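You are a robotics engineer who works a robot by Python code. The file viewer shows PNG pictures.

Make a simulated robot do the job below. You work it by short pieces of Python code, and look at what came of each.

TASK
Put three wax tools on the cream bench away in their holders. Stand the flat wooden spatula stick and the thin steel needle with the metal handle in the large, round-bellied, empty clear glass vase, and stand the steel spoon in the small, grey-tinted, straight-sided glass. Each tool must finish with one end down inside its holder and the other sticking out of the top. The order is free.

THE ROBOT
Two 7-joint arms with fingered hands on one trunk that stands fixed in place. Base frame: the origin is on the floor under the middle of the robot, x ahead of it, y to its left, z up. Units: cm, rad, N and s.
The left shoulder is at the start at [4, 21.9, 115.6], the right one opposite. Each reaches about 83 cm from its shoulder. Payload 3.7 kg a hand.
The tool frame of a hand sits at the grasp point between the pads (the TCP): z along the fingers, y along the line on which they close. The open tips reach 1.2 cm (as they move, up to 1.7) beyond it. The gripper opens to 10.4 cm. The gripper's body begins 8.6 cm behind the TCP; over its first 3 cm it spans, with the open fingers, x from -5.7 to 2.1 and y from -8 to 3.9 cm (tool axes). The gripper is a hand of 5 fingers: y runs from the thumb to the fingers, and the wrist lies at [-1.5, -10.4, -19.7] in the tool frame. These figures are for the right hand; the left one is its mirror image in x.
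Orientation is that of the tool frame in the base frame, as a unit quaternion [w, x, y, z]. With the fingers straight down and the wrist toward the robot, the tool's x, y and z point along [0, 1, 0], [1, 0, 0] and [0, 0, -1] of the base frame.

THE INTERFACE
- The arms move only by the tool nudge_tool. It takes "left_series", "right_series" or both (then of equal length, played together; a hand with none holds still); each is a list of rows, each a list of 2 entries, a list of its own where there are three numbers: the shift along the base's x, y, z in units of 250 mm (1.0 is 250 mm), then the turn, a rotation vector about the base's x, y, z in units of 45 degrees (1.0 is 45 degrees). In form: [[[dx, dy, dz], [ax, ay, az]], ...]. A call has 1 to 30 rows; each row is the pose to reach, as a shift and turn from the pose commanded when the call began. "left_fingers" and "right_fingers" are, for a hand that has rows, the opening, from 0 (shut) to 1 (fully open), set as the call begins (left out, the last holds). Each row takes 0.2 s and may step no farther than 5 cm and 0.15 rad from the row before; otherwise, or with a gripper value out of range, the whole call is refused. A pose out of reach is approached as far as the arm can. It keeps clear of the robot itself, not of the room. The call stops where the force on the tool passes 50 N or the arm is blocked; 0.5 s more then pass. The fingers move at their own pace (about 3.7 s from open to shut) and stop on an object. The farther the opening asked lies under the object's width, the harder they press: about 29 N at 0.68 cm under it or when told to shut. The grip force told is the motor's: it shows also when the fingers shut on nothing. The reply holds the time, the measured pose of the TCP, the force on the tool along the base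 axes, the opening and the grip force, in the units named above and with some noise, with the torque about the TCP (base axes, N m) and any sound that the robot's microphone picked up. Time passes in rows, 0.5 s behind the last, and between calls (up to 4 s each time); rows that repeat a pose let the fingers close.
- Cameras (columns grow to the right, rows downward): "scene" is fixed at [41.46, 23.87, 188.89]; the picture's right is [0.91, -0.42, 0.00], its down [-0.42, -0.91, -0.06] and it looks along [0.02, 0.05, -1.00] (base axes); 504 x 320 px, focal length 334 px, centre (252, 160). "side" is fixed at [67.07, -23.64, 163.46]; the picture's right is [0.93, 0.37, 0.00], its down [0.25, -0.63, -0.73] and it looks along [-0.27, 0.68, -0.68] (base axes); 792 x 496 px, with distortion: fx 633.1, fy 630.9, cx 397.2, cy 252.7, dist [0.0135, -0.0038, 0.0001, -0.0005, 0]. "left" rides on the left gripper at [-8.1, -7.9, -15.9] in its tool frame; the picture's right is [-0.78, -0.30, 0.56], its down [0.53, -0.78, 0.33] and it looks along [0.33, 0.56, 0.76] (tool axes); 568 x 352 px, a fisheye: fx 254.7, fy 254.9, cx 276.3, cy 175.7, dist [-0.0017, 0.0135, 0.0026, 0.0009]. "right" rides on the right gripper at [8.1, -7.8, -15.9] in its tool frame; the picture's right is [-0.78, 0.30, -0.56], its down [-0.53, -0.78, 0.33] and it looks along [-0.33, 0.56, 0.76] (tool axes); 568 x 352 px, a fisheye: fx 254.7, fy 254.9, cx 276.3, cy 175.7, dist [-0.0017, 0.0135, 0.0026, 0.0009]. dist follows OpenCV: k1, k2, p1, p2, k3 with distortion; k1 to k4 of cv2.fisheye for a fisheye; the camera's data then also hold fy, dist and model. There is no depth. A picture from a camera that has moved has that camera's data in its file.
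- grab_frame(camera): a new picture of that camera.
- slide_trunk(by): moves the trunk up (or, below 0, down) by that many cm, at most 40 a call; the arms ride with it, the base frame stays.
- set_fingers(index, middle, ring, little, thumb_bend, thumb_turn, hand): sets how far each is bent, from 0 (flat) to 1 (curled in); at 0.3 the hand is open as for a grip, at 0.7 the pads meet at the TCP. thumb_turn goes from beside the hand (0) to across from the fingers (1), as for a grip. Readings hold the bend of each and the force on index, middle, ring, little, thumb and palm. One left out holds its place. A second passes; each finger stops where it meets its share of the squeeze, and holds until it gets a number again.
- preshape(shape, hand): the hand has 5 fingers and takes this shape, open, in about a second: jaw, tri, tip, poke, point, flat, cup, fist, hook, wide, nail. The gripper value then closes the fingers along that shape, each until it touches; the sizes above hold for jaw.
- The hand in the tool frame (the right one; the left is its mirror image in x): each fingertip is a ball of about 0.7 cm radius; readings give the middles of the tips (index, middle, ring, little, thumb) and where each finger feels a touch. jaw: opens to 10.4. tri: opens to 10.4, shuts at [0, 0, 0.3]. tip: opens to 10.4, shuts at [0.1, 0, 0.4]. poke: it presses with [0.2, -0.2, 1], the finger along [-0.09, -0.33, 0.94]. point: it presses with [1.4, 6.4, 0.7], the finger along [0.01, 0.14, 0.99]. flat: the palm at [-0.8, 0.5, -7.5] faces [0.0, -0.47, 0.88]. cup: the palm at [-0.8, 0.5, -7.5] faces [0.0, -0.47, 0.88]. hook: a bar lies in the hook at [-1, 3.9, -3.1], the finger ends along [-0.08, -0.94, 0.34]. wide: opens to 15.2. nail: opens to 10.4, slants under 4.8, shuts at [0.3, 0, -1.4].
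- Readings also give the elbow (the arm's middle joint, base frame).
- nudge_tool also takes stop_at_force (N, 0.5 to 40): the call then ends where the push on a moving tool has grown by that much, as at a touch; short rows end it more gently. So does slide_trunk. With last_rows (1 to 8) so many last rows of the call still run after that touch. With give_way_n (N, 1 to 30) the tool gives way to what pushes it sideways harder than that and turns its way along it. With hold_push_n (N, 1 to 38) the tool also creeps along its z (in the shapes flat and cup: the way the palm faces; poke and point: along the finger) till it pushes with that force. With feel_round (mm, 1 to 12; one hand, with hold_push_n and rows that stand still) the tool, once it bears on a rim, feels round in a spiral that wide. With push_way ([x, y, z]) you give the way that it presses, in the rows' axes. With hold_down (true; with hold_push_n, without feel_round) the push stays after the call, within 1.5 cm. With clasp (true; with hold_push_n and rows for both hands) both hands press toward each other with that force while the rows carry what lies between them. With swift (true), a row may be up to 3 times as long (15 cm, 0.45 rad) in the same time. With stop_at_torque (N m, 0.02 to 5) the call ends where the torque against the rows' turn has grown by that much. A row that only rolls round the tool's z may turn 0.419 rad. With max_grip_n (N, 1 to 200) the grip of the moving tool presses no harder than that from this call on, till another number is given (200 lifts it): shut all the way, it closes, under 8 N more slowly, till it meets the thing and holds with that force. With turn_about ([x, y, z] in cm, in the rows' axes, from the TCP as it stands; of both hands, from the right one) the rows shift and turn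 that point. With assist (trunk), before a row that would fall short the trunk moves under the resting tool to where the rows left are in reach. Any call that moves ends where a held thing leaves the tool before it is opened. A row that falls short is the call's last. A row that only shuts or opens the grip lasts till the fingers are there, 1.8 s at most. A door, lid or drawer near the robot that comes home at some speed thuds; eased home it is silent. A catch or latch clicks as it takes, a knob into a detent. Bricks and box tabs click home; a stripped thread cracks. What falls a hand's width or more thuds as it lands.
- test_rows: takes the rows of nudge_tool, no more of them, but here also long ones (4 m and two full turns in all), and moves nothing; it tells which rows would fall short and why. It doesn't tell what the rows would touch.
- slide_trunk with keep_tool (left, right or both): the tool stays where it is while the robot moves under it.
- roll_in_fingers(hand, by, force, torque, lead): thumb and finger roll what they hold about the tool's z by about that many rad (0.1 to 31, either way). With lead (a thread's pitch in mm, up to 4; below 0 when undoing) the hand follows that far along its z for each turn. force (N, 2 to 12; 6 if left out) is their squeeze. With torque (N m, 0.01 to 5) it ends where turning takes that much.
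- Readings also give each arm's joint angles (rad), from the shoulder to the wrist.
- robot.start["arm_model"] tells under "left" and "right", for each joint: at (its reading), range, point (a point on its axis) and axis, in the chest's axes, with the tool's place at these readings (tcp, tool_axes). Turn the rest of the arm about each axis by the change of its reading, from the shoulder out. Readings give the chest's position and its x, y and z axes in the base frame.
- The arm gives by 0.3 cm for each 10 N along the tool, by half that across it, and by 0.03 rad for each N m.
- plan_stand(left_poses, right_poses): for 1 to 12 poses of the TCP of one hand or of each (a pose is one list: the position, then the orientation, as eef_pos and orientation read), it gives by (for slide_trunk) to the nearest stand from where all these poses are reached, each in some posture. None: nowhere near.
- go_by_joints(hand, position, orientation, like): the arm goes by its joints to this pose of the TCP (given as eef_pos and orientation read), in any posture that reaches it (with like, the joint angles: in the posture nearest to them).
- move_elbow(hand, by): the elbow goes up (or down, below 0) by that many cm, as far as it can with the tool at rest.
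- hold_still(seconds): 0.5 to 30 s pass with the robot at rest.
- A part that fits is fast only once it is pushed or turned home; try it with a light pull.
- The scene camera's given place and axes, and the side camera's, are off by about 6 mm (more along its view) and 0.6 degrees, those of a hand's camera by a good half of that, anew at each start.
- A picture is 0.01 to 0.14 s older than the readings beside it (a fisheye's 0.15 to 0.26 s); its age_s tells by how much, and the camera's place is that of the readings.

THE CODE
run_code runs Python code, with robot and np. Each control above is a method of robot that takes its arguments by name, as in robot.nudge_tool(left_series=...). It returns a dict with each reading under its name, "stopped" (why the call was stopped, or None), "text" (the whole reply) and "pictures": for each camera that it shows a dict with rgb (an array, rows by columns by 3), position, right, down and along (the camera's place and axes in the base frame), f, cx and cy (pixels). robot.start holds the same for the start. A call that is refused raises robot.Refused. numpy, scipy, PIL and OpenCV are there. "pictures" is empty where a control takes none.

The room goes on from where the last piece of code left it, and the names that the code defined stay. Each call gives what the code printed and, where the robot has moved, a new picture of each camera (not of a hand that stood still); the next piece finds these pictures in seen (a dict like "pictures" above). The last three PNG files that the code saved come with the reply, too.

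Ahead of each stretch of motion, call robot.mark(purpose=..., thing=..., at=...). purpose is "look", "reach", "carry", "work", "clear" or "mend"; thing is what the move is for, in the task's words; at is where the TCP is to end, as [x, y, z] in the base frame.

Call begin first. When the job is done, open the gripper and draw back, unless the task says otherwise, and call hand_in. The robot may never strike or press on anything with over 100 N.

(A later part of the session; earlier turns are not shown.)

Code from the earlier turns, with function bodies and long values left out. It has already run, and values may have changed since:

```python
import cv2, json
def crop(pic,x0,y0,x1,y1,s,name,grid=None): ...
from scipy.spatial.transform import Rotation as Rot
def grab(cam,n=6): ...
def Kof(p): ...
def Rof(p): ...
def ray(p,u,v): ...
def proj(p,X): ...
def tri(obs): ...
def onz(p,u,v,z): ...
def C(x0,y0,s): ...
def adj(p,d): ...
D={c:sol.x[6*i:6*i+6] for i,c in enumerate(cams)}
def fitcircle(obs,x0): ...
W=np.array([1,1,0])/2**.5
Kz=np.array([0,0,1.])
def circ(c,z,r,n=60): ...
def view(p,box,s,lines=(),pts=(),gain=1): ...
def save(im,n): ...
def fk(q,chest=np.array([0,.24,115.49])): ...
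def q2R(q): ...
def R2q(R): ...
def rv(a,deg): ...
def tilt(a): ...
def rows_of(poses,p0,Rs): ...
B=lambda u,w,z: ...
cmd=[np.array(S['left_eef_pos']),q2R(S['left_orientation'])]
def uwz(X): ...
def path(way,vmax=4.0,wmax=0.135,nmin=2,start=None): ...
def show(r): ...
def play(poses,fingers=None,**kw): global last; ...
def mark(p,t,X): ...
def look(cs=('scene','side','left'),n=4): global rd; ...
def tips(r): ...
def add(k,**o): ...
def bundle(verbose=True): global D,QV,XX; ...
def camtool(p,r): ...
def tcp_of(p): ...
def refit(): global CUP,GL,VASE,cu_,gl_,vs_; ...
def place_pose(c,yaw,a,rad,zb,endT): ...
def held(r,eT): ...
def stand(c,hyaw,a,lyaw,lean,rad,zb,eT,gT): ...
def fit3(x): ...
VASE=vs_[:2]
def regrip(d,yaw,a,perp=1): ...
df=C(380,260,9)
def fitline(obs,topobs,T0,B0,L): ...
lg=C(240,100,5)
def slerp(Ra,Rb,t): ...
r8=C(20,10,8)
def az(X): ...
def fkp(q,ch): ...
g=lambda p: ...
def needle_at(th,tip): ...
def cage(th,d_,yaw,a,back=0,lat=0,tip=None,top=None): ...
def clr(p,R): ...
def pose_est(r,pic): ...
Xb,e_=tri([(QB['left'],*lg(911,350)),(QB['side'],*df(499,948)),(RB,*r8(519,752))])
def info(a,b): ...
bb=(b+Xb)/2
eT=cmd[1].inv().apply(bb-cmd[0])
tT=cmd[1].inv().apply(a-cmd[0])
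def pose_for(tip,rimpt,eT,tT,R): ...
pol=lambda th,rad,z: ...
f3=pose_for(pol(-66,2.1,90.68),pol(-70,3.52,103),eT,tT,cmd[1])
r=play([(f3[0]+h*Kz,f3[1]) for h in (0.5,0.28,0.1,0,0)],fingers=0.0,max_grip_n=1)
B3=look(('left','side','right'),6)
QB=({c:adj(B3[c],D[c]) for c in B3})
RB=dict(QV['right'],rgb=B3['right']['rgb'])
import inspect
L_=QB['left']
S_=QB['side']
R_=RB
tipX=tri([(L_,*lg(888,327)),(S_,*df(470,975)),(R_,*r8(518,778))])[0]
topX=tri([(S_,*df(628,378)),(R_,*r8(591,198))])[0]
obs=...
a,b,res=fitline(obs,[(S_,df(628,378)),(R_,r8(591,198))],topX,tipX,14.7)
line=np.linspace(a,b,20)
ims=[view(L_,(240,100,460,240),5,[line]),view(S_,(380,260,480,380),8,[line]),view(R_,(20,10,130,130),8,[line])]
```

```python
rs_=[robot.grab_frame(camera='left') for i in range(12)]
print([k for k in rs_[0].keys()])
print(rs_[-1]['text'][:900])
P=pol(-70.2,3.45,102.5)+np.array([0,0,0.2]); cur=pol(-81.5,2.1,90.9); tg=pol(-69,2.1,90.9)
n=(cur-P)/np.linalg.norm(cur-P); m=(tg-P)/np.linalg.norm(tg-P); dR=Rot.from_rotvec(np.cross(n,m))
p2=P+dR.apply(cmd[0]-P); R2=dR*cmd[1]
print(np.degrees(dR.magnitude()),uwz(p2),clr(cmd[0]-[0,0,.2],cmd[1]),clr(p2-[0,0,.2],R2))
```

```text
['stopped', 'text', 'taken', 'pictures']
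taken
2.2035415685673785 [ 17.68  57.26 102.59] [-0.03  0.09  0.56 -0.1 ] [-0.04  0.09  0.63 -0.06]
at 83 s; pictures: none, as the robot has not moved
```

```python
print(r['text'][:700])
NM='thin steel needle with the metal handle'
P2=pol(-70.5,3.38,102.7)
m=(tg-P2)/np.linalg.norm(tg-P2); dR=Rot.from_rotvec(np.cross(n,m))
p2=P2+dR.apply(cmd[0]-P); R2=dR*cmd[1]
print(clr(p2-[0,0,.2],R2))
p0,R0=cmd[0].copy(),cmd[1]
up=np.array([0,0,1.])
def mid(s,h): return (p0+(p2-p0)*s+up*h, Rot.from_rotvec(dR.as_rotvec()*s)*R0)
mark('carry',NM,p2)
r=play([mid(0.05,.12),mid(.5,.16),mid(.95,.12),mid(1,.05),mid(1,0.01)])
Q=look(('left','side','right'),6)
L_=adj(Q['left'],D['left']); S_=adj(Q['side'],D['side']); R_=dict(QV['right'],rgb=Q['right']['rgb'])
tp=pol(-69,2.1,90.75); dd_=pol(-70.5,3.38,102.5)-tp; dd_/=np.linalg.norm(dd_)
line=np.linspace(tp,tp+14.7*dd_,20)
ims=[view(L_,(240,100,460,240),5,pts=[line[0]],gain=2),view(S_,(380,260,480,380),9,pts=[line[0],line[-1]],gain=2),view(R_,(20,10,130,130),8,pts=[line[0],line[-1]],gain=2)]
for i,im in enumerate(ims): save(im,f'v{i}.png')
print(QB['left']['position'],L_['position'])
```

```text
time_s: 83.1
left_eef_pos: [52.98, 28.01, 102.38]
left_orientation: [0.155, 0.825, -0.185, 0.511]
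left_force: [-0.3, 0.4, 1.3]
left_ft_torque: [0.04, 0.02, -0.02]
left_opening: 0.18
left_grasp_force: 0.7
left_shape: tip
left_bend: [0.68, 0.95, 0.97, 0.98, 0.69, 1.0]
left_finger forces: [1.4, 0.0, 0.0, 0.0, 1.4, 0.0]
left_fingertips: [[-0.12, 0.79, 0.43], [0.8, -0.35, -5.04], [2.53, -0.54, -5.8], [3.67, -0.65, -6.39], [0.06, -1.03, 0.33]]
left_touch: [[-0.1, 0.16, 0.34], -, -, -, [0.02, -0.38, 0.27]]
left_joint angles: [0.764, 1.187, -0.635, 1.588, 2.4, -1.052, -2.419]
left_elbow: [14.15, 50.89, 107.74]
right_eef_pos: [42.69, 1.14, 113.61]
right_orientation: [-0.001, 0.707, 0.707, -0.001]
rig
[ 0.03  0.15  0.67 -0.04]
t 84.4 stopped None
uwz [ 17.45  57.13 102.41] cmd [ 17.62  57.22 102.59] rot err deg [-0.33  0.19 -0.33]
  left_eef_pos [52.74, 28.06, 102.41]
  left_force [0.9, 0.5, -0.1]
  left_ft_torque [-0.03, 0.03, 0.01]
  left_opening 0.18
  left_grasp_force 0.8
  left_shape tip
  left_bend [0.68, 0.95, 0.97, 0.98, 0.69, 1.0]
  left_finger forces [1.4, 0.0, 0.0, 0.0, 1.3, 0.0]
  left_fingertips [[-0.12, 0.79, 0.43], [0.8, -0.35, -5.04], [2.53, -0.54, -5.8], [3.67, -0.65, -6.39], [0.06, -1.03, 0.33]]
  left_touch [[-0.03, 0.16, 0.41], None, None, None, [-0.04, -0.46, 0.4]]
  left_joint angles [0.771, 1.192, -0.637, 1.604, 2.372, -1.052, -2.423]
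  left_elbow [14.29, 50.71, 107.78]
  chest position [0.37, 0.24, 115.73]
extra {'left_touch': [[-0.03, 0.16, 0.41], None, None, None, [-0.04, -0.46, 0.4]], "left joints allow a turn about the tool's z of": [3.142, -2.443]}
[ 40.61  43.49 101.63] [ 40.71  43.62 101.95]
at 84 s; pictures: scene, side, v0.png, v1.png, v2.png
```

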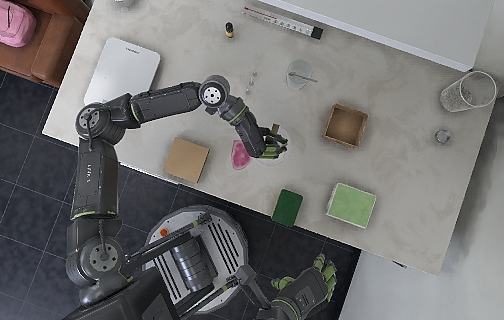

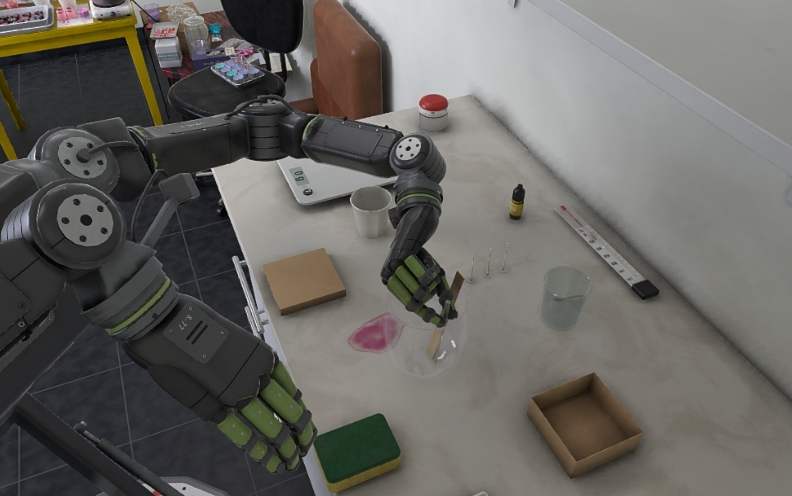

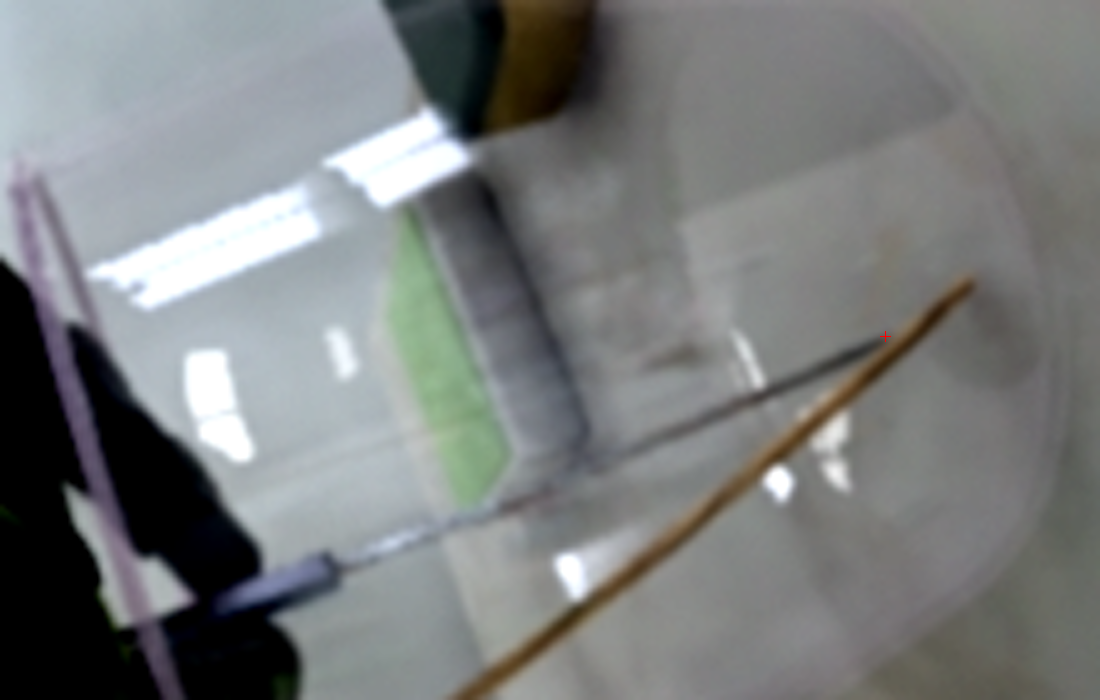

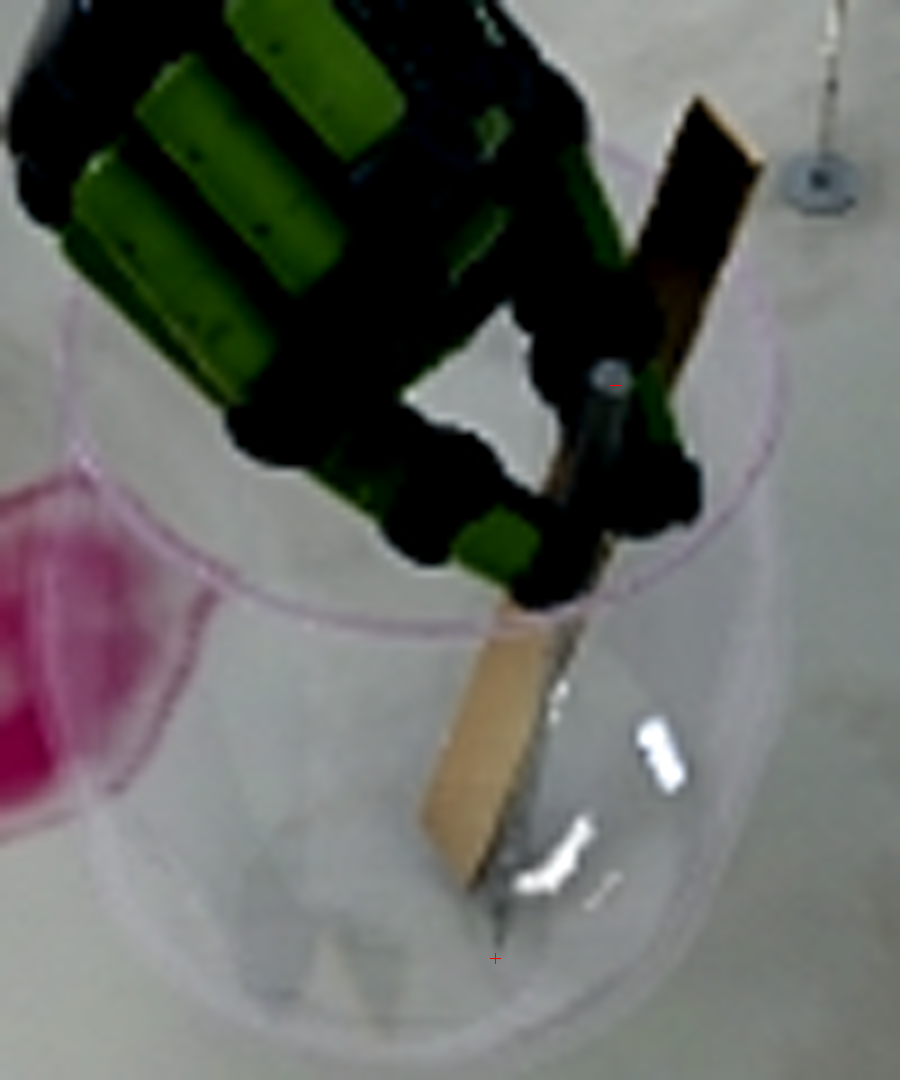

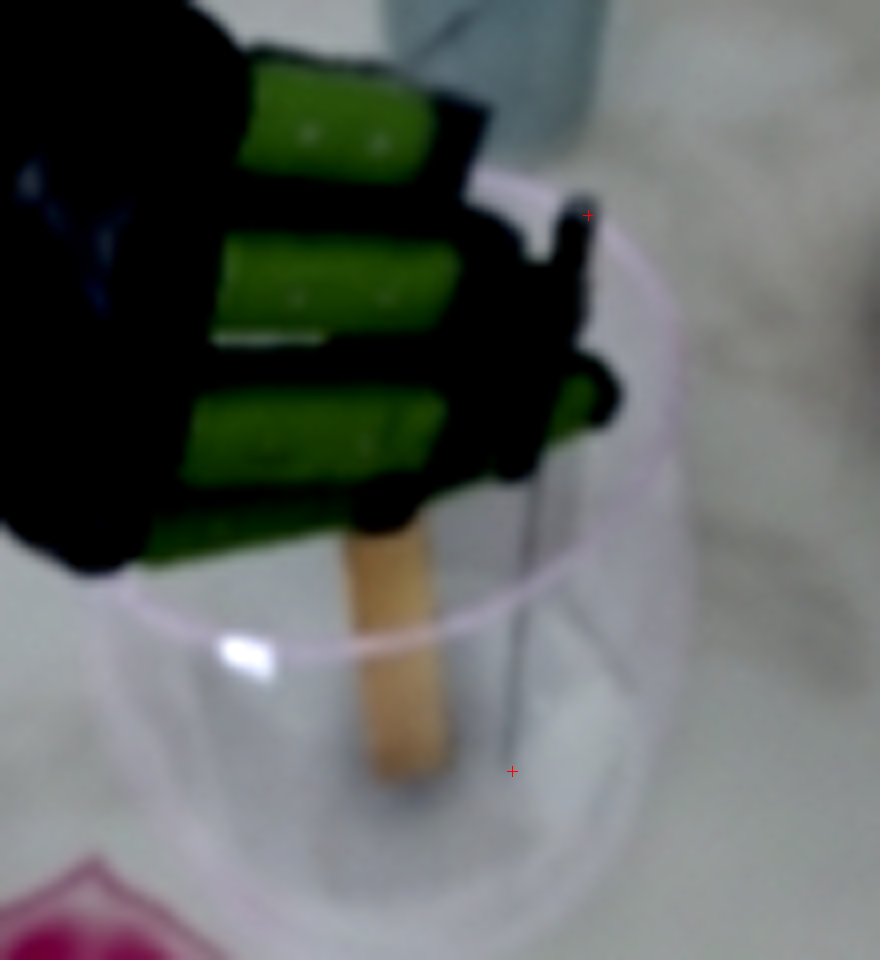

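```python
tipX,e=tri([(L_,*lg(890,337)),(S_,*df(498,955)),(R_,*r8(506,768))]);print(e)
topX,e=tri([(S_,*df(610,379)),(R_,*r8(578,205))]);print(e)
info(topX,tipX)
obs=[(L_,lg(*p)) for p in [(250,598),(338,568),(500,510),(700,421),(870,345)]]+[(S_,df(*p)) for p in [(570,630),(515,850),(499,940)]]+[(R_,r8(*p)) for p in [(535,490),(510,720)]]
a,b,res=fitline(obs,[(S_,df(610,379)),(R_,r8(578,205))],topX,tipX,14.7)
print(res); info(a,b)
```

```text
[0.02, 0.04, 0.04]
[0.08, 0.08]
tip (-65.9, 2.04) 90.72 at rim (-69.6, 3.32) lean 6.0 toward -75.5 top z 105.47
[ 0.    0.08  0.03 -0.06  0.01  0.03  0.13 -0.02  0.01 -0.01 -0.02 -0.07  0.    0.02  0.07 -0.02  0.04]
tip (-65.9, 2.04) 90.87 at rim (-69.7, 3.33) lean 6.1 toward -75.7 top z 105.48
at 84 s; pictures: none, as the robot has not moved
```

```python
mark('clear',NM,cmd[0])
r=play([(cmd[0].copy(),cmd[1])]*3,fingers=0.125)
def shots(pts=(),g=2):
    global Q,L_,S_,R_
    Q=look(('left','side','right'),6)
    L_=adj(Q['left'],D['left']); S_=adj(Q['side'],D['side']); R_=dict(QV['right'],rgb=Q['right']['rgb'])
    ims=[view(L_,(240,100,460,260),5,pts=pts,gain=g),view(S_,(380,260,480,380),9,pts=pts,gain=g),view(R_,(20,10,130,130),8,pts=pts,gain=g)]
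    for i,im in enumerate(ims): save(im,f'v{i}.png')
shots([tipX,pol(-70,4.55,103)],1.5)
```

```text
t 85.8 stopped None
uwz [ 17.47  57.12 102.4 ] cmd [ 17.62  57.22 102.59] rot err deg [-0.33  0.19 -0.33]
  left_eef_pos [52.74, 28.04, 102.4]
  left_force [0.2, 0.8, 0.0]
  left_mean force [0.15, -0.19, 0.3]
  left_ft_torque [0.01, -0.01, 0.01]
  left_opening 0.99
  left_grasp_force 0.0
  left_shape tip
  left_bend [0.64, 0.93, 0.95, 0.96, 0.66, 1.0]
  left_finger forces [0.0, 0.0, 0.0, 0.0, 0.0, 0.1]
  left_fingertips [[0.0, 1.25, 0.5], [0.84, -0.45, -4.83], [2.42, -0.69, -5.62], [3.65, -0.81, -6.18], [0.01, -1.44, 0.35]]
  left_joint angles [0.771, 1.192, -0.637, 1.604, 2.372, -1.052, -2.423]
  left_elbow [14.29, 50.71, 107.78]
  chest position [0.38, 0.24, 115.73]
extra {'left_mean force': [0.15, -0.19, 0.3], 'right_mean force': [-0.1, -0.31, 0.02], "left joints allow a turn about the tool's z of": [3.142, -2.443]}
at 86 s; pictures: scene, left, side, v0.png, v1.png, v2.png
```

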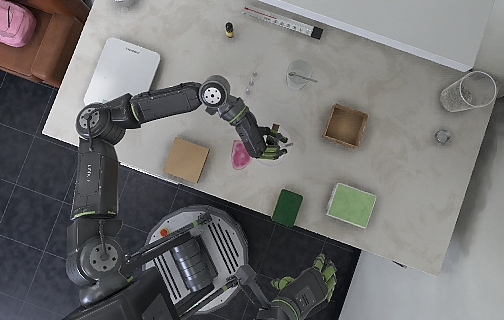

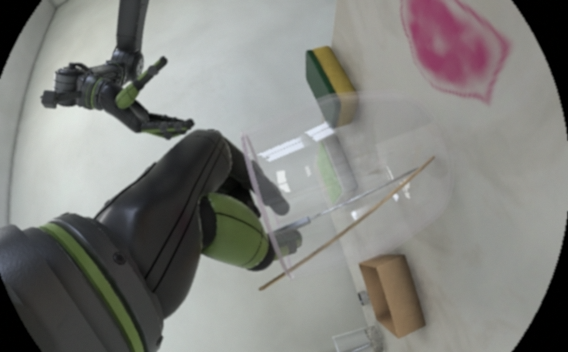

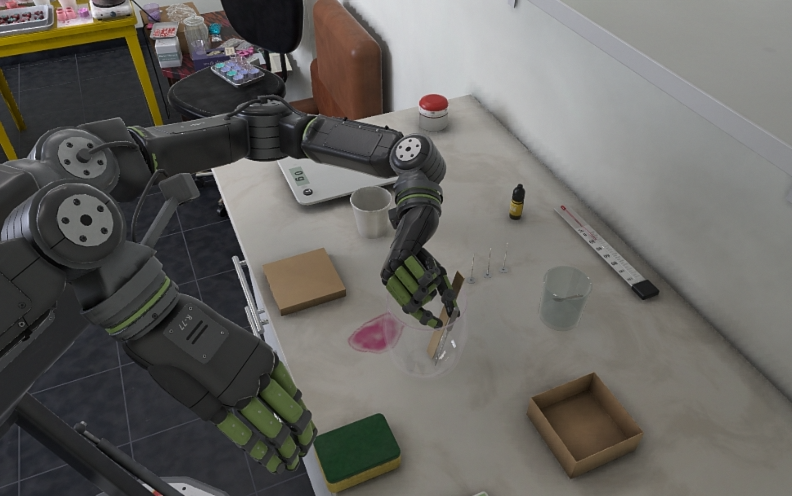

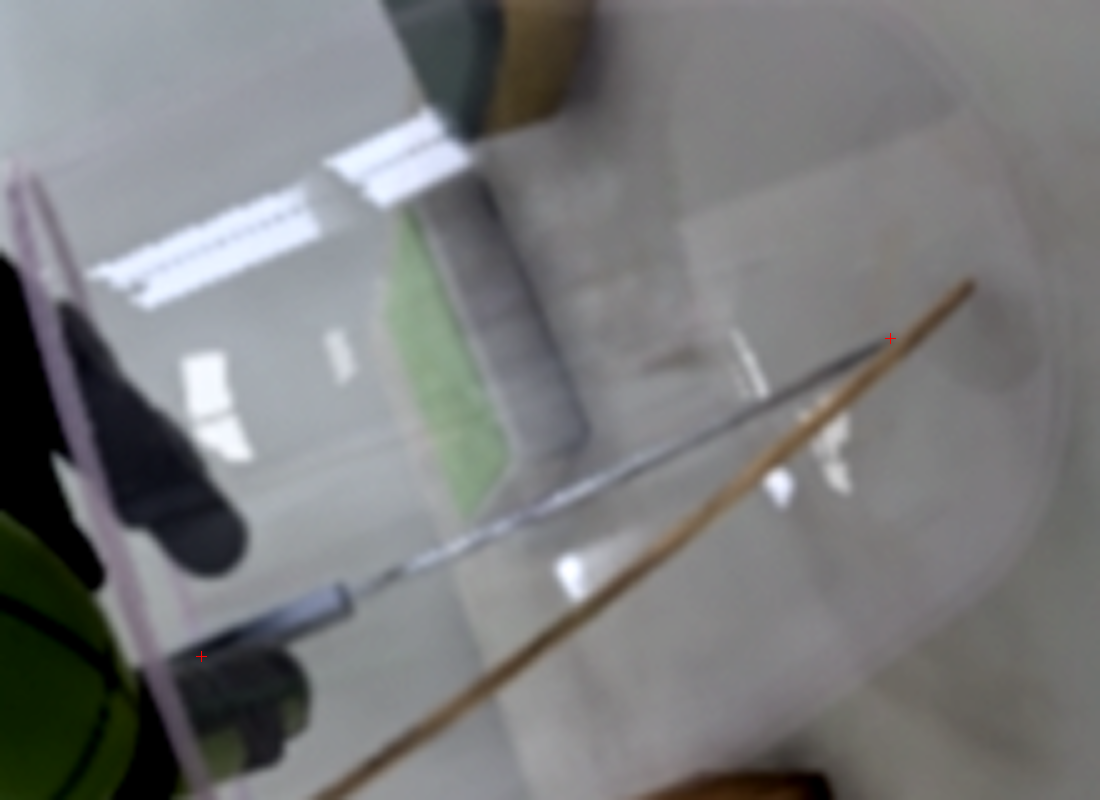

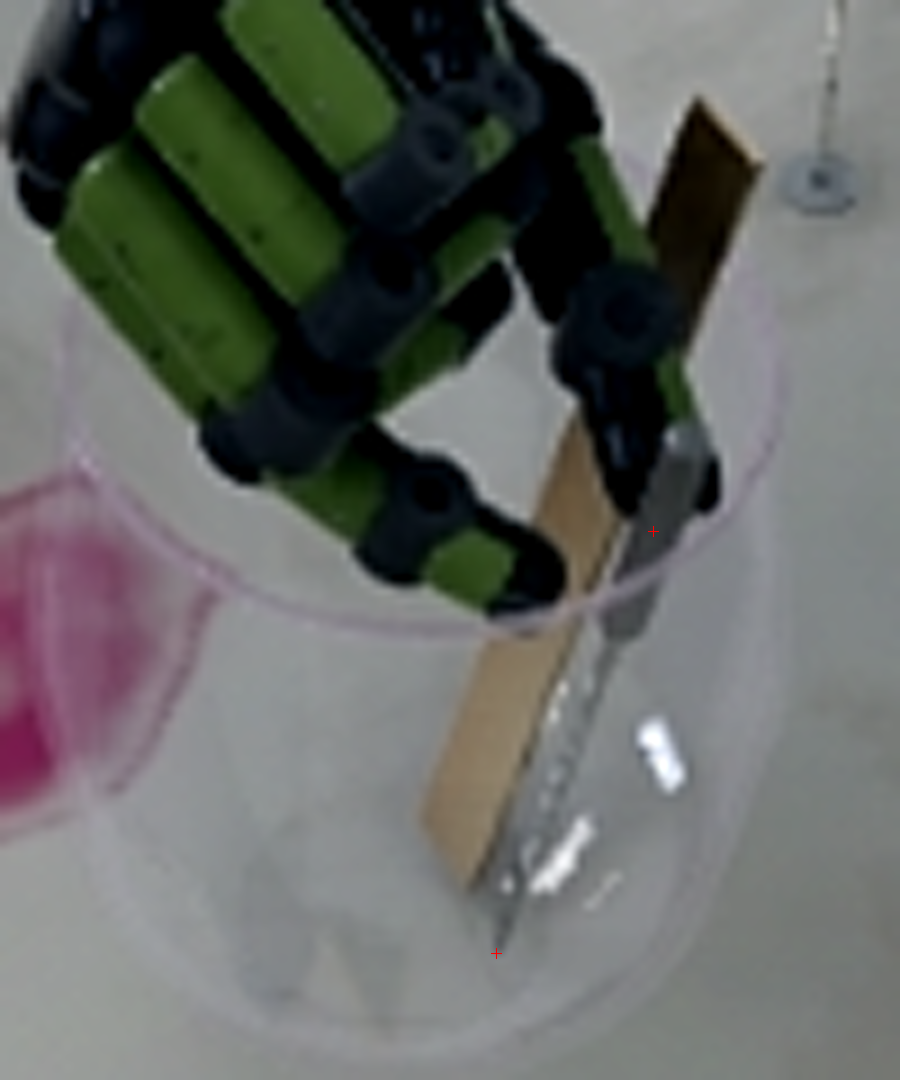

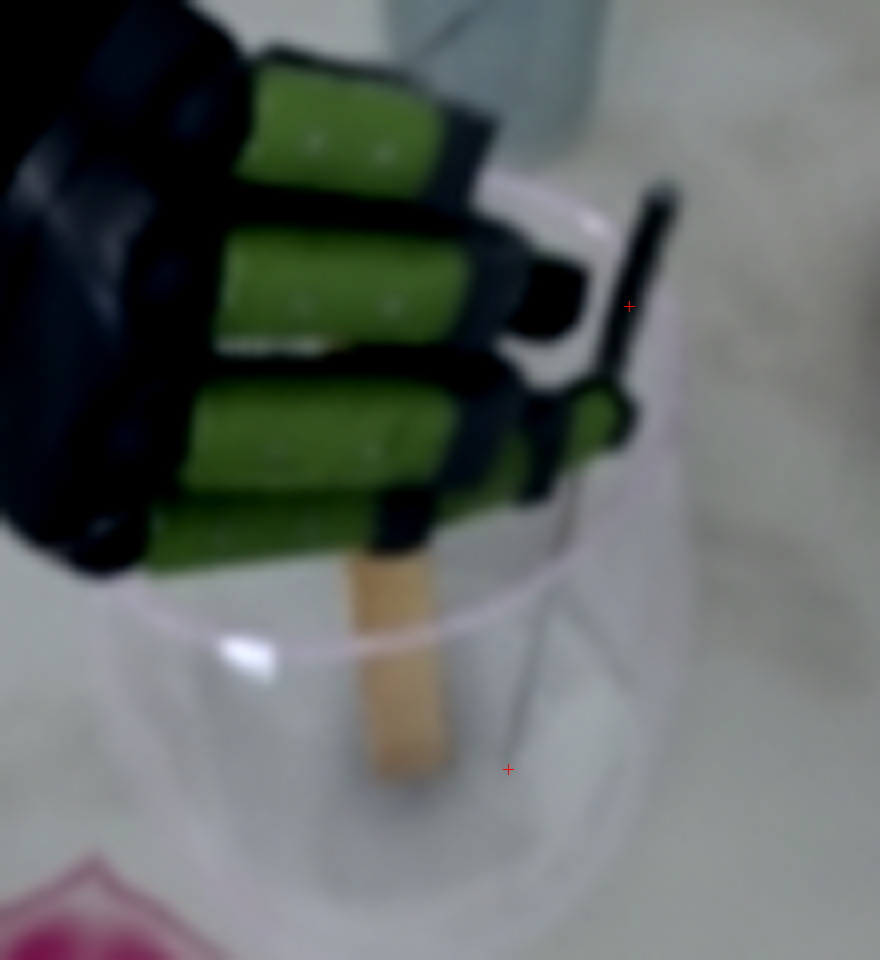

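```python
topX,e=tri([(S_,*df(686,440)),(R_,*r8(662,192))]);print(e)
info(topX,tipX)
ndl=np.linspace(tipX,topX,150)
pm=np.array(r['left_eef_pos']); Rm=q2R(r['left_orientation'])
for t in np.array(r['left_fingertips'])[[0,4]]:
    X=pm+Rm.apply(t); print(az(X),X[2].round(2),np.linalg.norm(ndl-X,axis=1).min().round(2))
print(clr(pm,Rm))
c0=cmd[0].copy(); R0=cmd[1]
for wp in ([B(0,0,0),B(-0.5,-0.4,1.6),B(-1.2,-1.0,5.2),B(-4,-5,11)],):
    for a_,b_ in zip(wp[:-1],wp[1:]):
        for s in np.linspace(0,1,5)[1:]:
            d_=a_+(b_-a_)*s; print(uwz(d_).round(2),clr(pm+d_,Rm))
print(R0.as_matrix(), uwz(R0.apply([0,0,1])),uwz(R0.apply([0,1,0])))
```

```text
[0.04, 0.04]
tip (-65.9, 2.04) 90.72 at rim (-69.8, 4.52) lean 11.5 toward -73.0 top z 105.32
(-92.1, 3.6) 102.22 1.71
(-48.2, 3.61) 102.22 1.65
[0.21 0.21 0.75 0.54]
[-0.12 -0.1   0.4 ] [0.37 0.43 0.96 0.65]
[-0.25 -0.2   0.8 ] [0.54 0.55 1.16 0.79]
[-0.37 -0.3   1.2 ] [0.79 0.76 1.36 0.94]
[-0.5 -0.4  1.6] [1.12 1.06 1.58 1.11]
[-0.68 -0.55  2.5 ] [1.68 1.51 2.04 1.34]
[-0.85 -0.7   3.4 ] [2.4  2.17 2.58 1.62]
[-1.02 -0.85  4.3 ] [3.21 2.95 3.16 2.06]
[-1.2 -1.   5.2] [4.06 3.77 3.84 2.56]
[-1.9  -2.    6.65] [5.92 5.06 5.5  4.04]
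[-2.6 -3.   8.1] [7.59 6.31 7.11 5.74]
[-3.3  -4.    9.55] [8.43 7.62 8.75 7.53]
[-4. -5. 11.] [ 9.39  9.05 10.42  9.36]
[[ 0.39 -0.47  0.79]
 [-0.18 -0.88 -0.43]
 [ 0.9   0.02 -0.43]] [ 0.87  0.26 -0.43] [ 0.3  -0.96  0.02]
at 86 s; pictures: none, as the robot has not moved
```

```python
c1=c0+B(-1.2,-1.0,5.2); c2=c0+B(-12,-7,17)
pa=path([(c0+B(-0.5,-0.4,1.6),R0),(c1,R0)],vmax=2.5)
pb=path([(c0+B(-4,-3,11),R0),(c2,R0)],vmax=4,start=[c1,R0])
t=robot.test_rows(left_series=rows_of(pa+pb,*cmd)); print(t['text'])
```

```text
every row is in reach
left fingertips at the last pose, as now bent (base frame): [[39.2, 30.3, 119.3], [36.1, 34.0, 122.3], [36.2, 34.3, 124.1], [36.3, 34.4, 125.5], [40.4, 32.8, 119.4]]
at 86 s; pictures: scene, side
```

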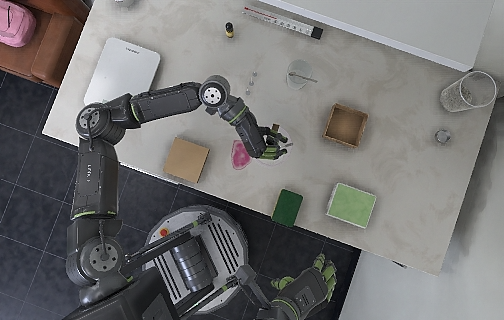

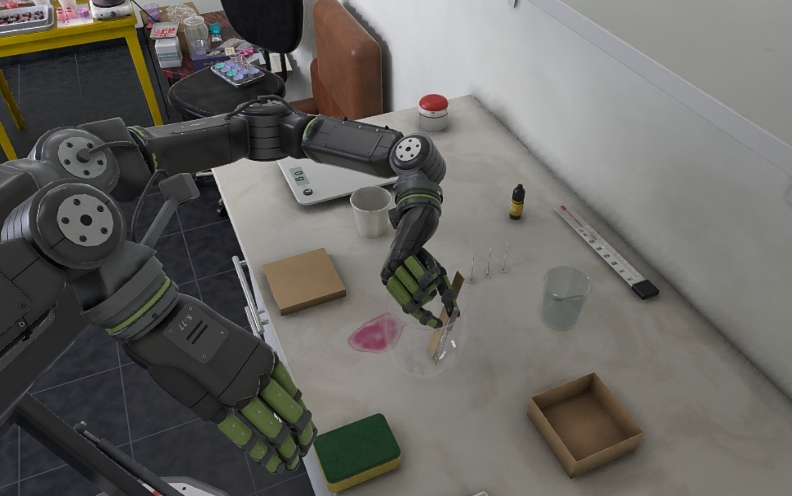

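```python
pb=path([(c0+B(-4,-3,11),R0),(c2,R0)],vmax=2.5,start=[c1,R0])
mark('clear',NM,c2)
r=play(pa)
if not r['stopped']:
    r=play(pb,fingers=1.0,max_grip_n=200)
shots([tipX,topX],1.5)
```

```text
t 87.2 stopped None
uwz [ 16.28  56.12 107.6 ] cmd [ 16.42  56.22 107.79] rot err deg [-0.4  -0.22 -0.17]
  left_eef_pos [51.2, 28.17, 107.6]
  left_force [0.0, 0.3, -0.1]
  left_ft_torque [0.02, -0.01, 0.0]
  left_opening 0.99
  left_grasp_force 0.0
  left_shape tip
  left_bend [0.64, 0.93, 0.95, 0.96, 0.66, 1.0]
  left_finger forces [0.0, 0.1, 0.0, 0.0, 0.0, 0.1]
  left_fingertips [[0.0, 1.25, 0.5], [0.84, -0.45, -4.83], [2.42, -0.69, -5.62], [3.65, -0.81, -6.18], [0.08, -1.4, 0.34]]
  left_joint angles [0.848, 1.264, -0.62, 1.676, 2.4, -1.068, -2.318]
  left_elbow [13.19, 51.78, 110.11]
  chest position [0.37, 0.24, 115.75]
extra {"left joints allow a turn about the tool's z of": [1.92, -2.269]}
t 89.6 stopped None
uwz [  5.26  50.18 119.5 ] cmd [  5.62  50.22 119.59] rot err deg [-0.51 -0.29 -0.21]
  left_eef_pos [39.2, 31.76, 119.5]
  left_force [-0.4, -0.6, -0.1]
  left_ft_torque [0.01, -0.02, 0.02]
  left_opening 9.85
  left_grasp_force 0.0
  left_shape tip
  left_bend [0.3, 0.93, 0.95, 0.96, 0.34, 0.98]
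  left_finger forces [0.1, 0.0, 0.1, 0.0, 0.0, 0.1]
  left_fingertips [[-0.01, 5.8, 0.13], [0.84, -0.45, -4.83], [2.42, -0.69, -5.62], [3.65, -0.81, -6.18], [0.01, -5.92, 0.21]]
  left_joint angles [0.934, 1.737, -0.571, 1.88, 2.808, -1.145, -2.304]
  left_elbow [1.76, 53.62, 119.44]
  chest position [0.05, 0.22, 115.69]
extra {"left joints allow a turn about the tool's z of": [1.92, -0.175]}
at 90 s; pictures: scene, left, side, v0.png, v1.png, v2.png
```

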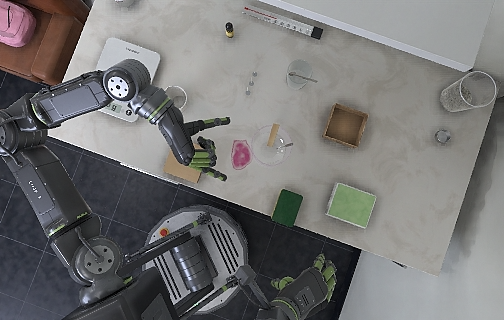

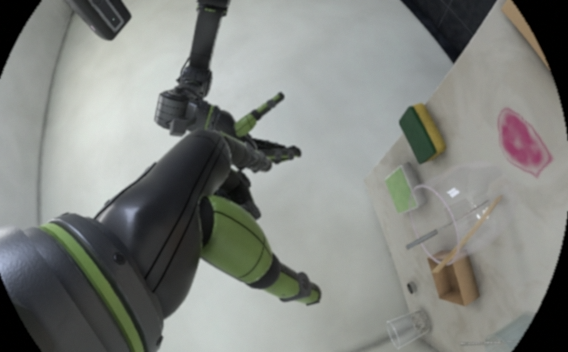

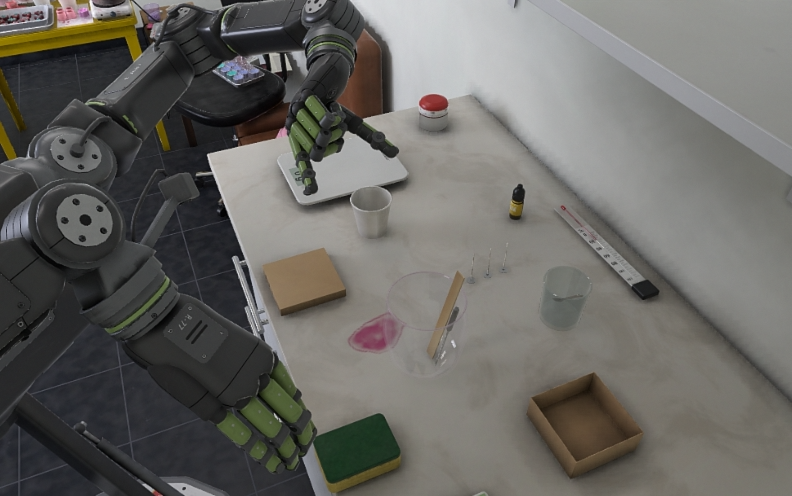

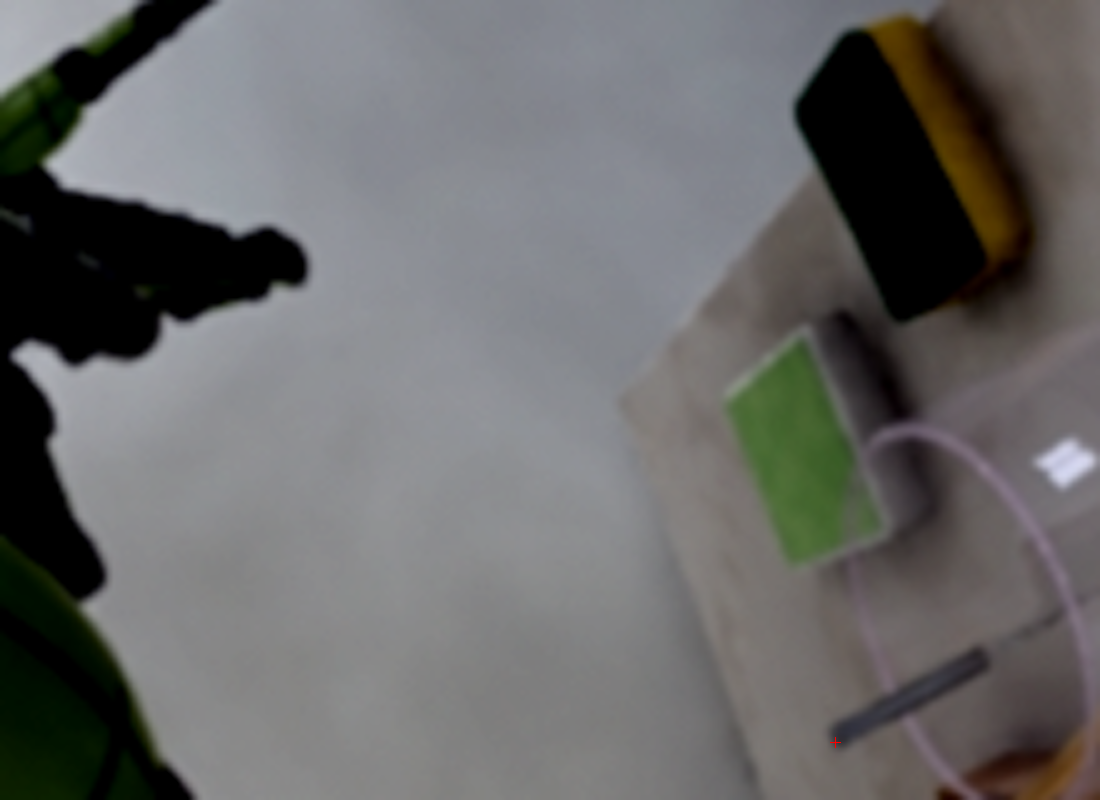

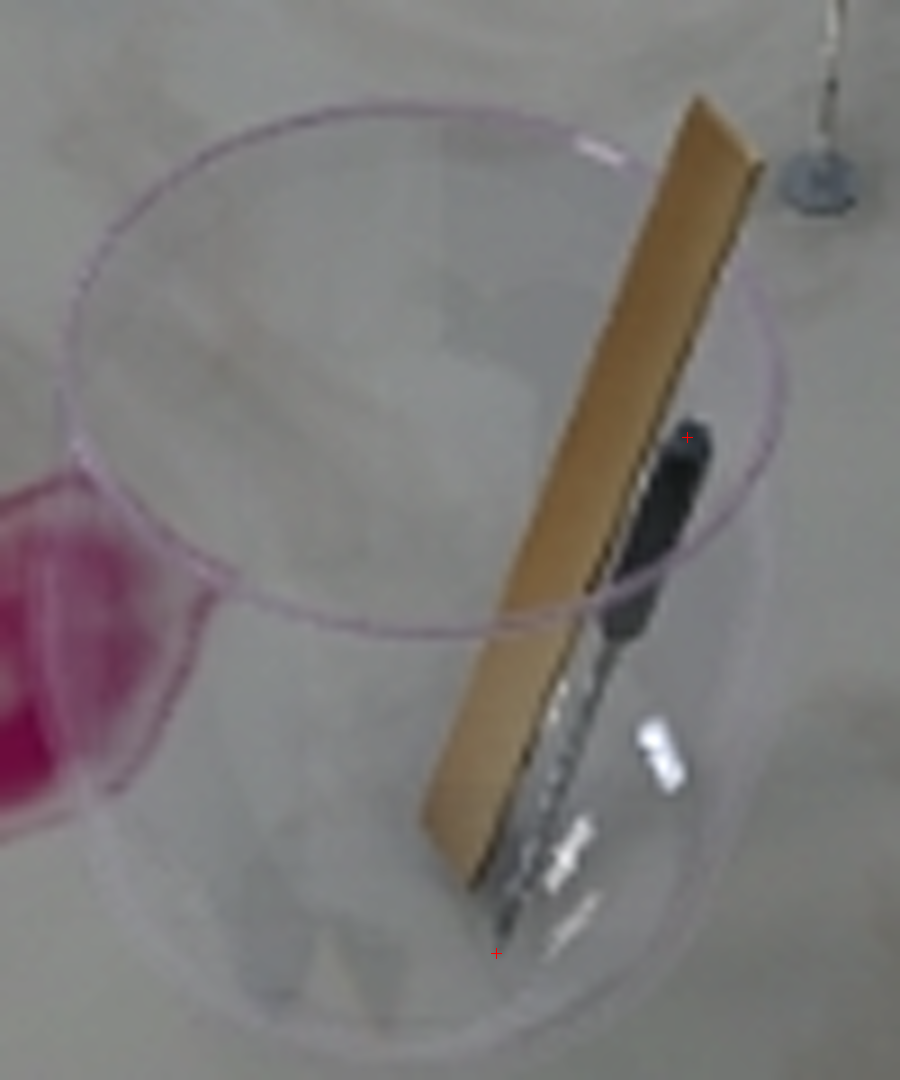

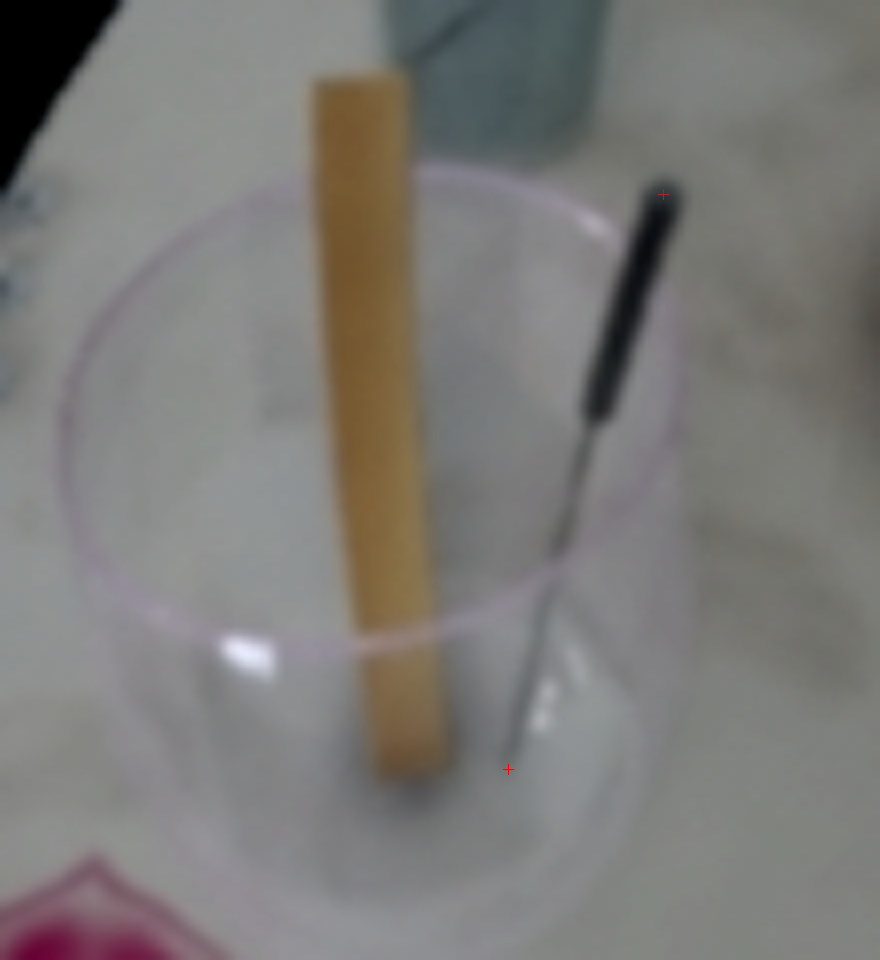

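```python
rr=robot.hold_still(seconds=3); print(rr['stopped'],[ (k,v) for k,v in rr.items() if 'sound' in k or 'heard' in k])
Q=look(('scene','side','right','left'),6)
S_=adj(Q['side'],D['side']); R_=dict(QV['right'],rgb=Q['right']['rgb']); L_=adj(Q['left'],D['left'])
st=robot.start['pictures']
save(np.vstack([st['side']['rgb'],Q['side']['rgb']]),'v0.png')
save(cv2.resize(np.vstack([st['scene']['rgb'],Q['scene']['rgb']]),None,fx=2,fy=2,interpolation=cv2.INTER_CUBIC),'v1.png')
a_=view(S_,(380,260,480,380),5,pts=[tipX,topX],gain=1.5); b_=view(S_,(520,240,620,360),5,gain=2); c_=view(R_,(20,0,140,120),5,pts=[tipX,topX],gain=1.5); d_=view(L_,(430,232,550,352),5,gain=1.5)
save(np.vstack([np.hstack([a_,c_]),np.hstack([b_,d_])]),'v2.png')
```

```text
None []
at 93 s; pictures: scene, side, v0.png, v1.png, v2.png
```

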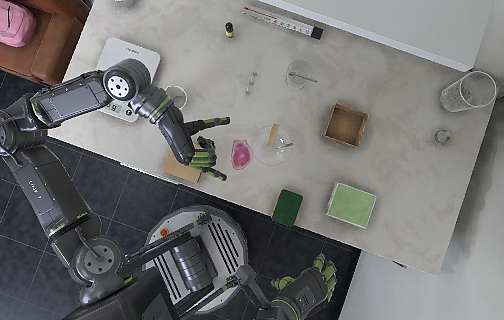

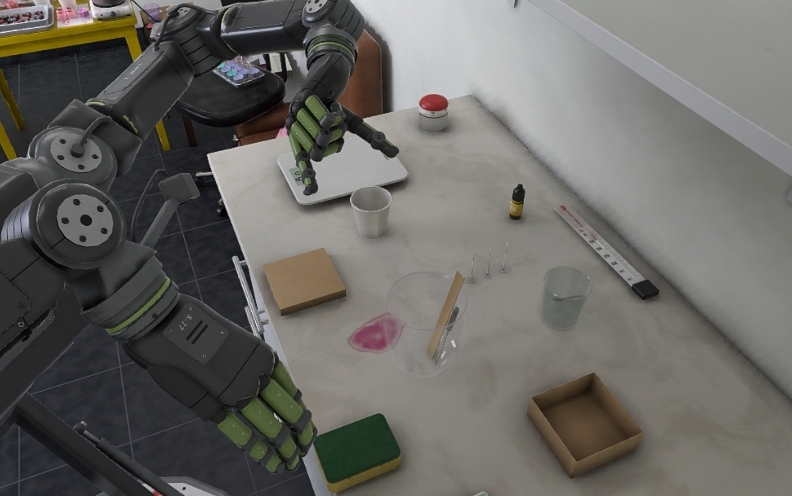

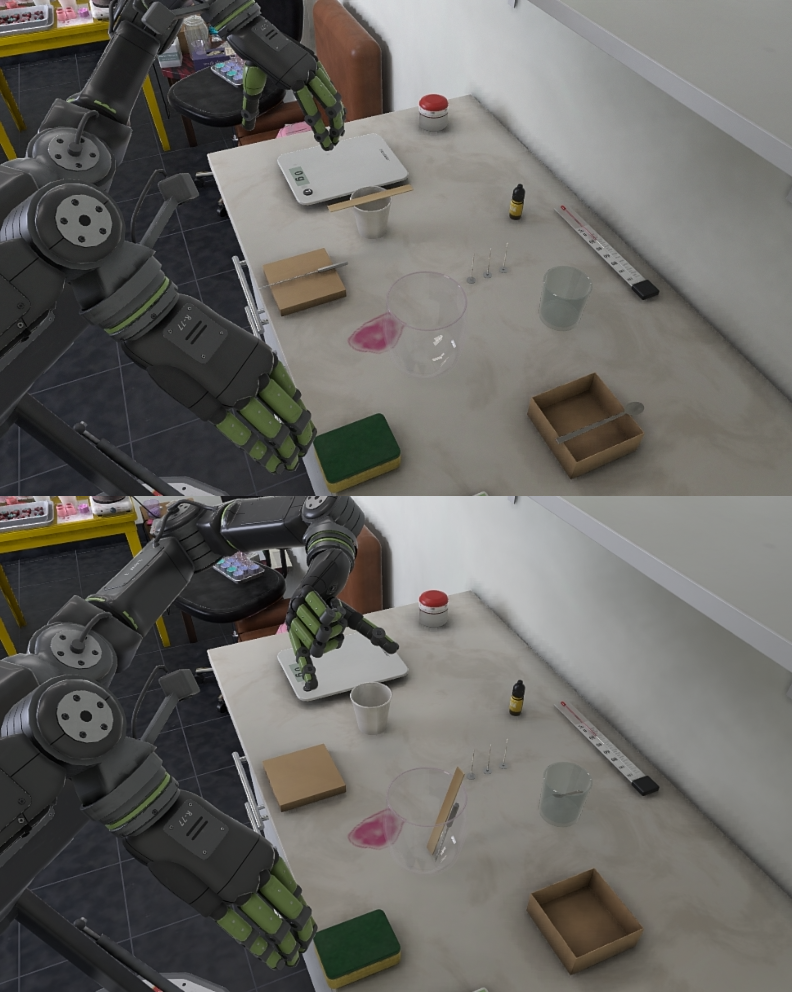

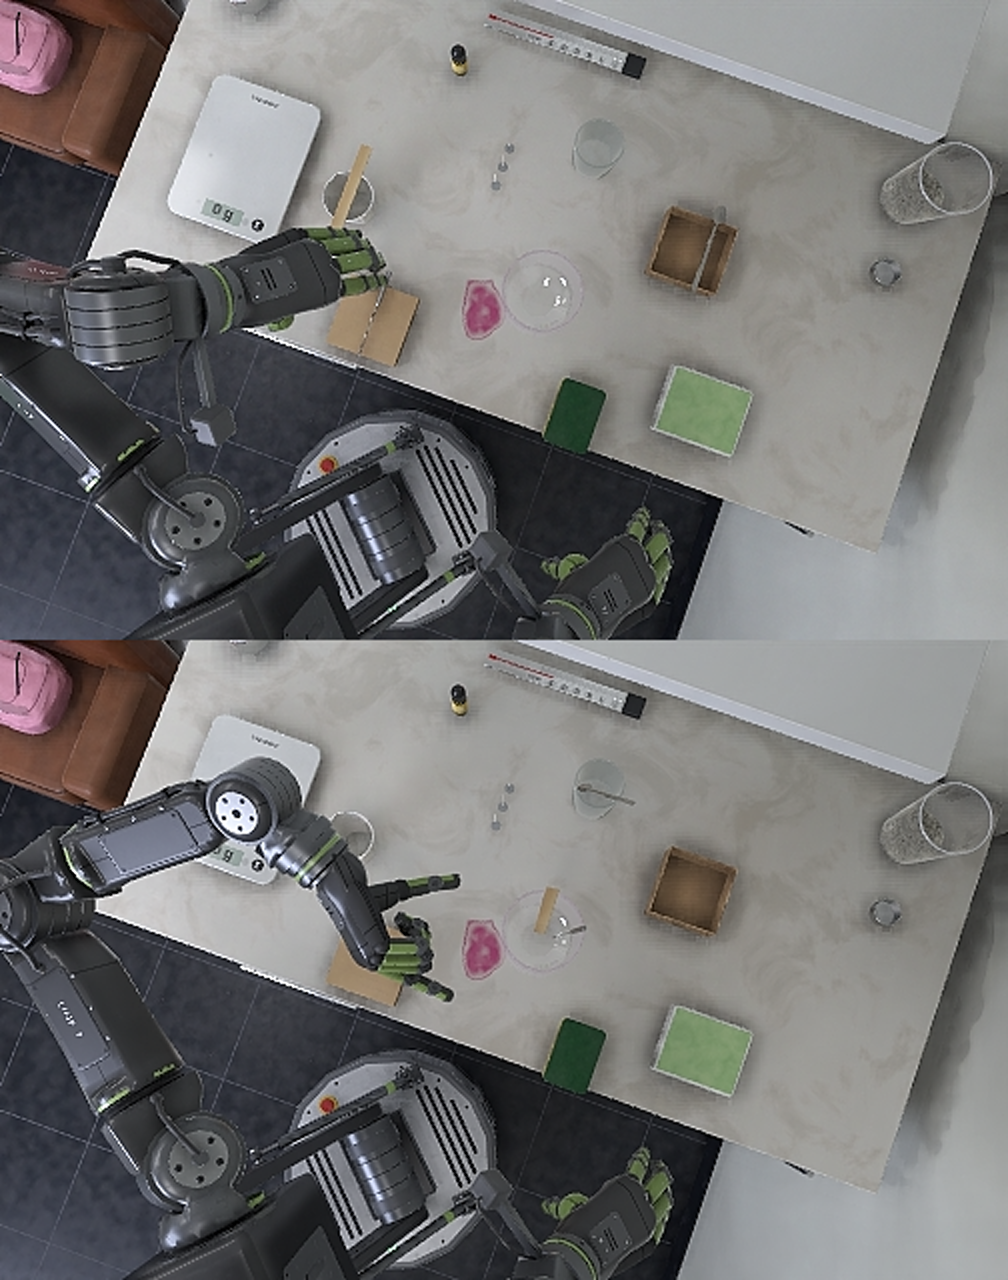

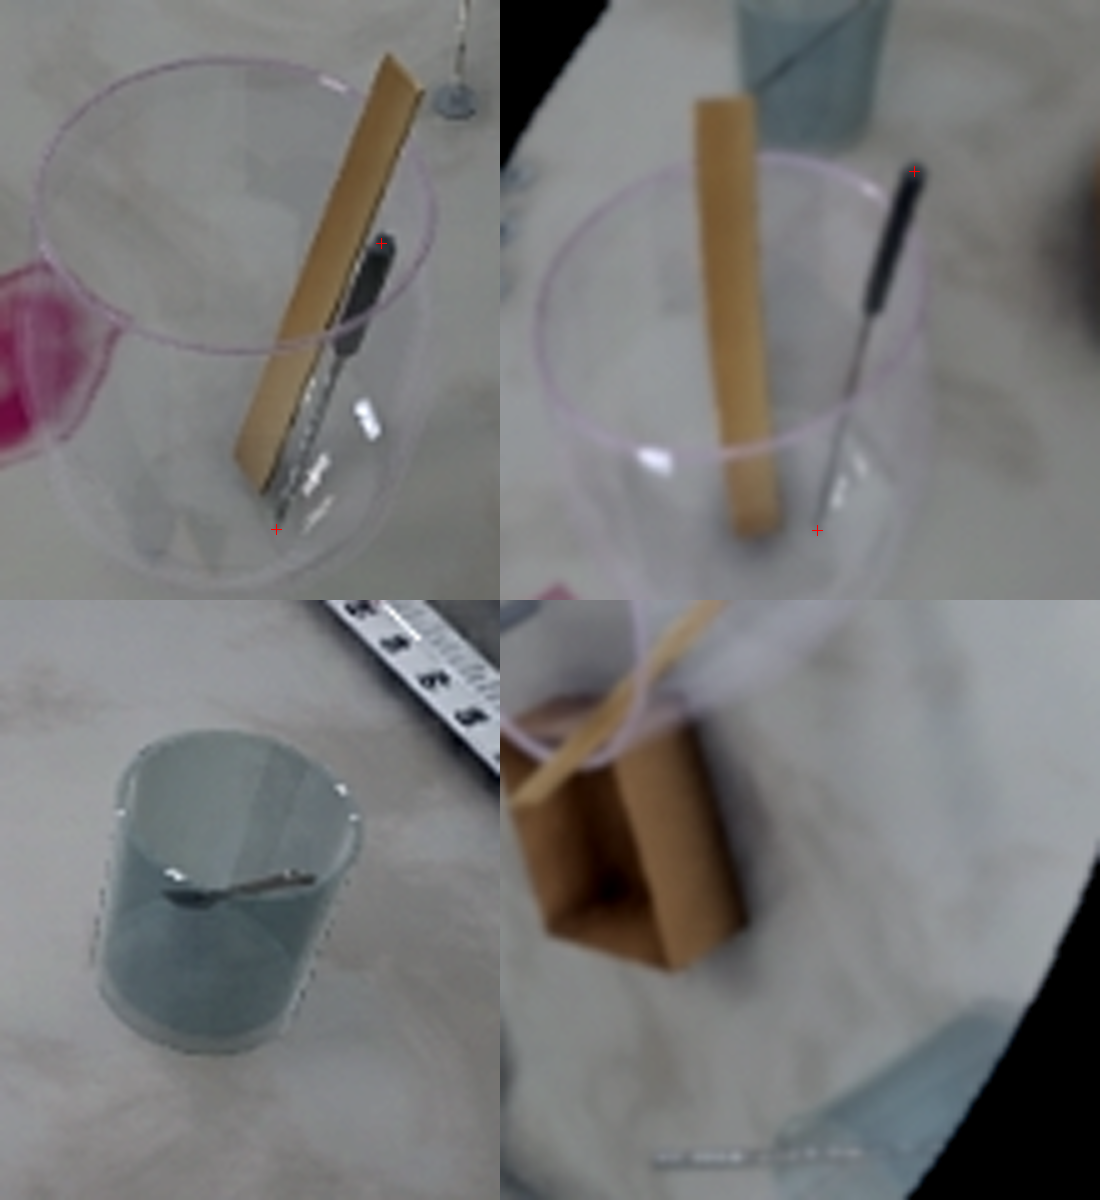

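Request:
hand_in()

```text
Handed in.
```

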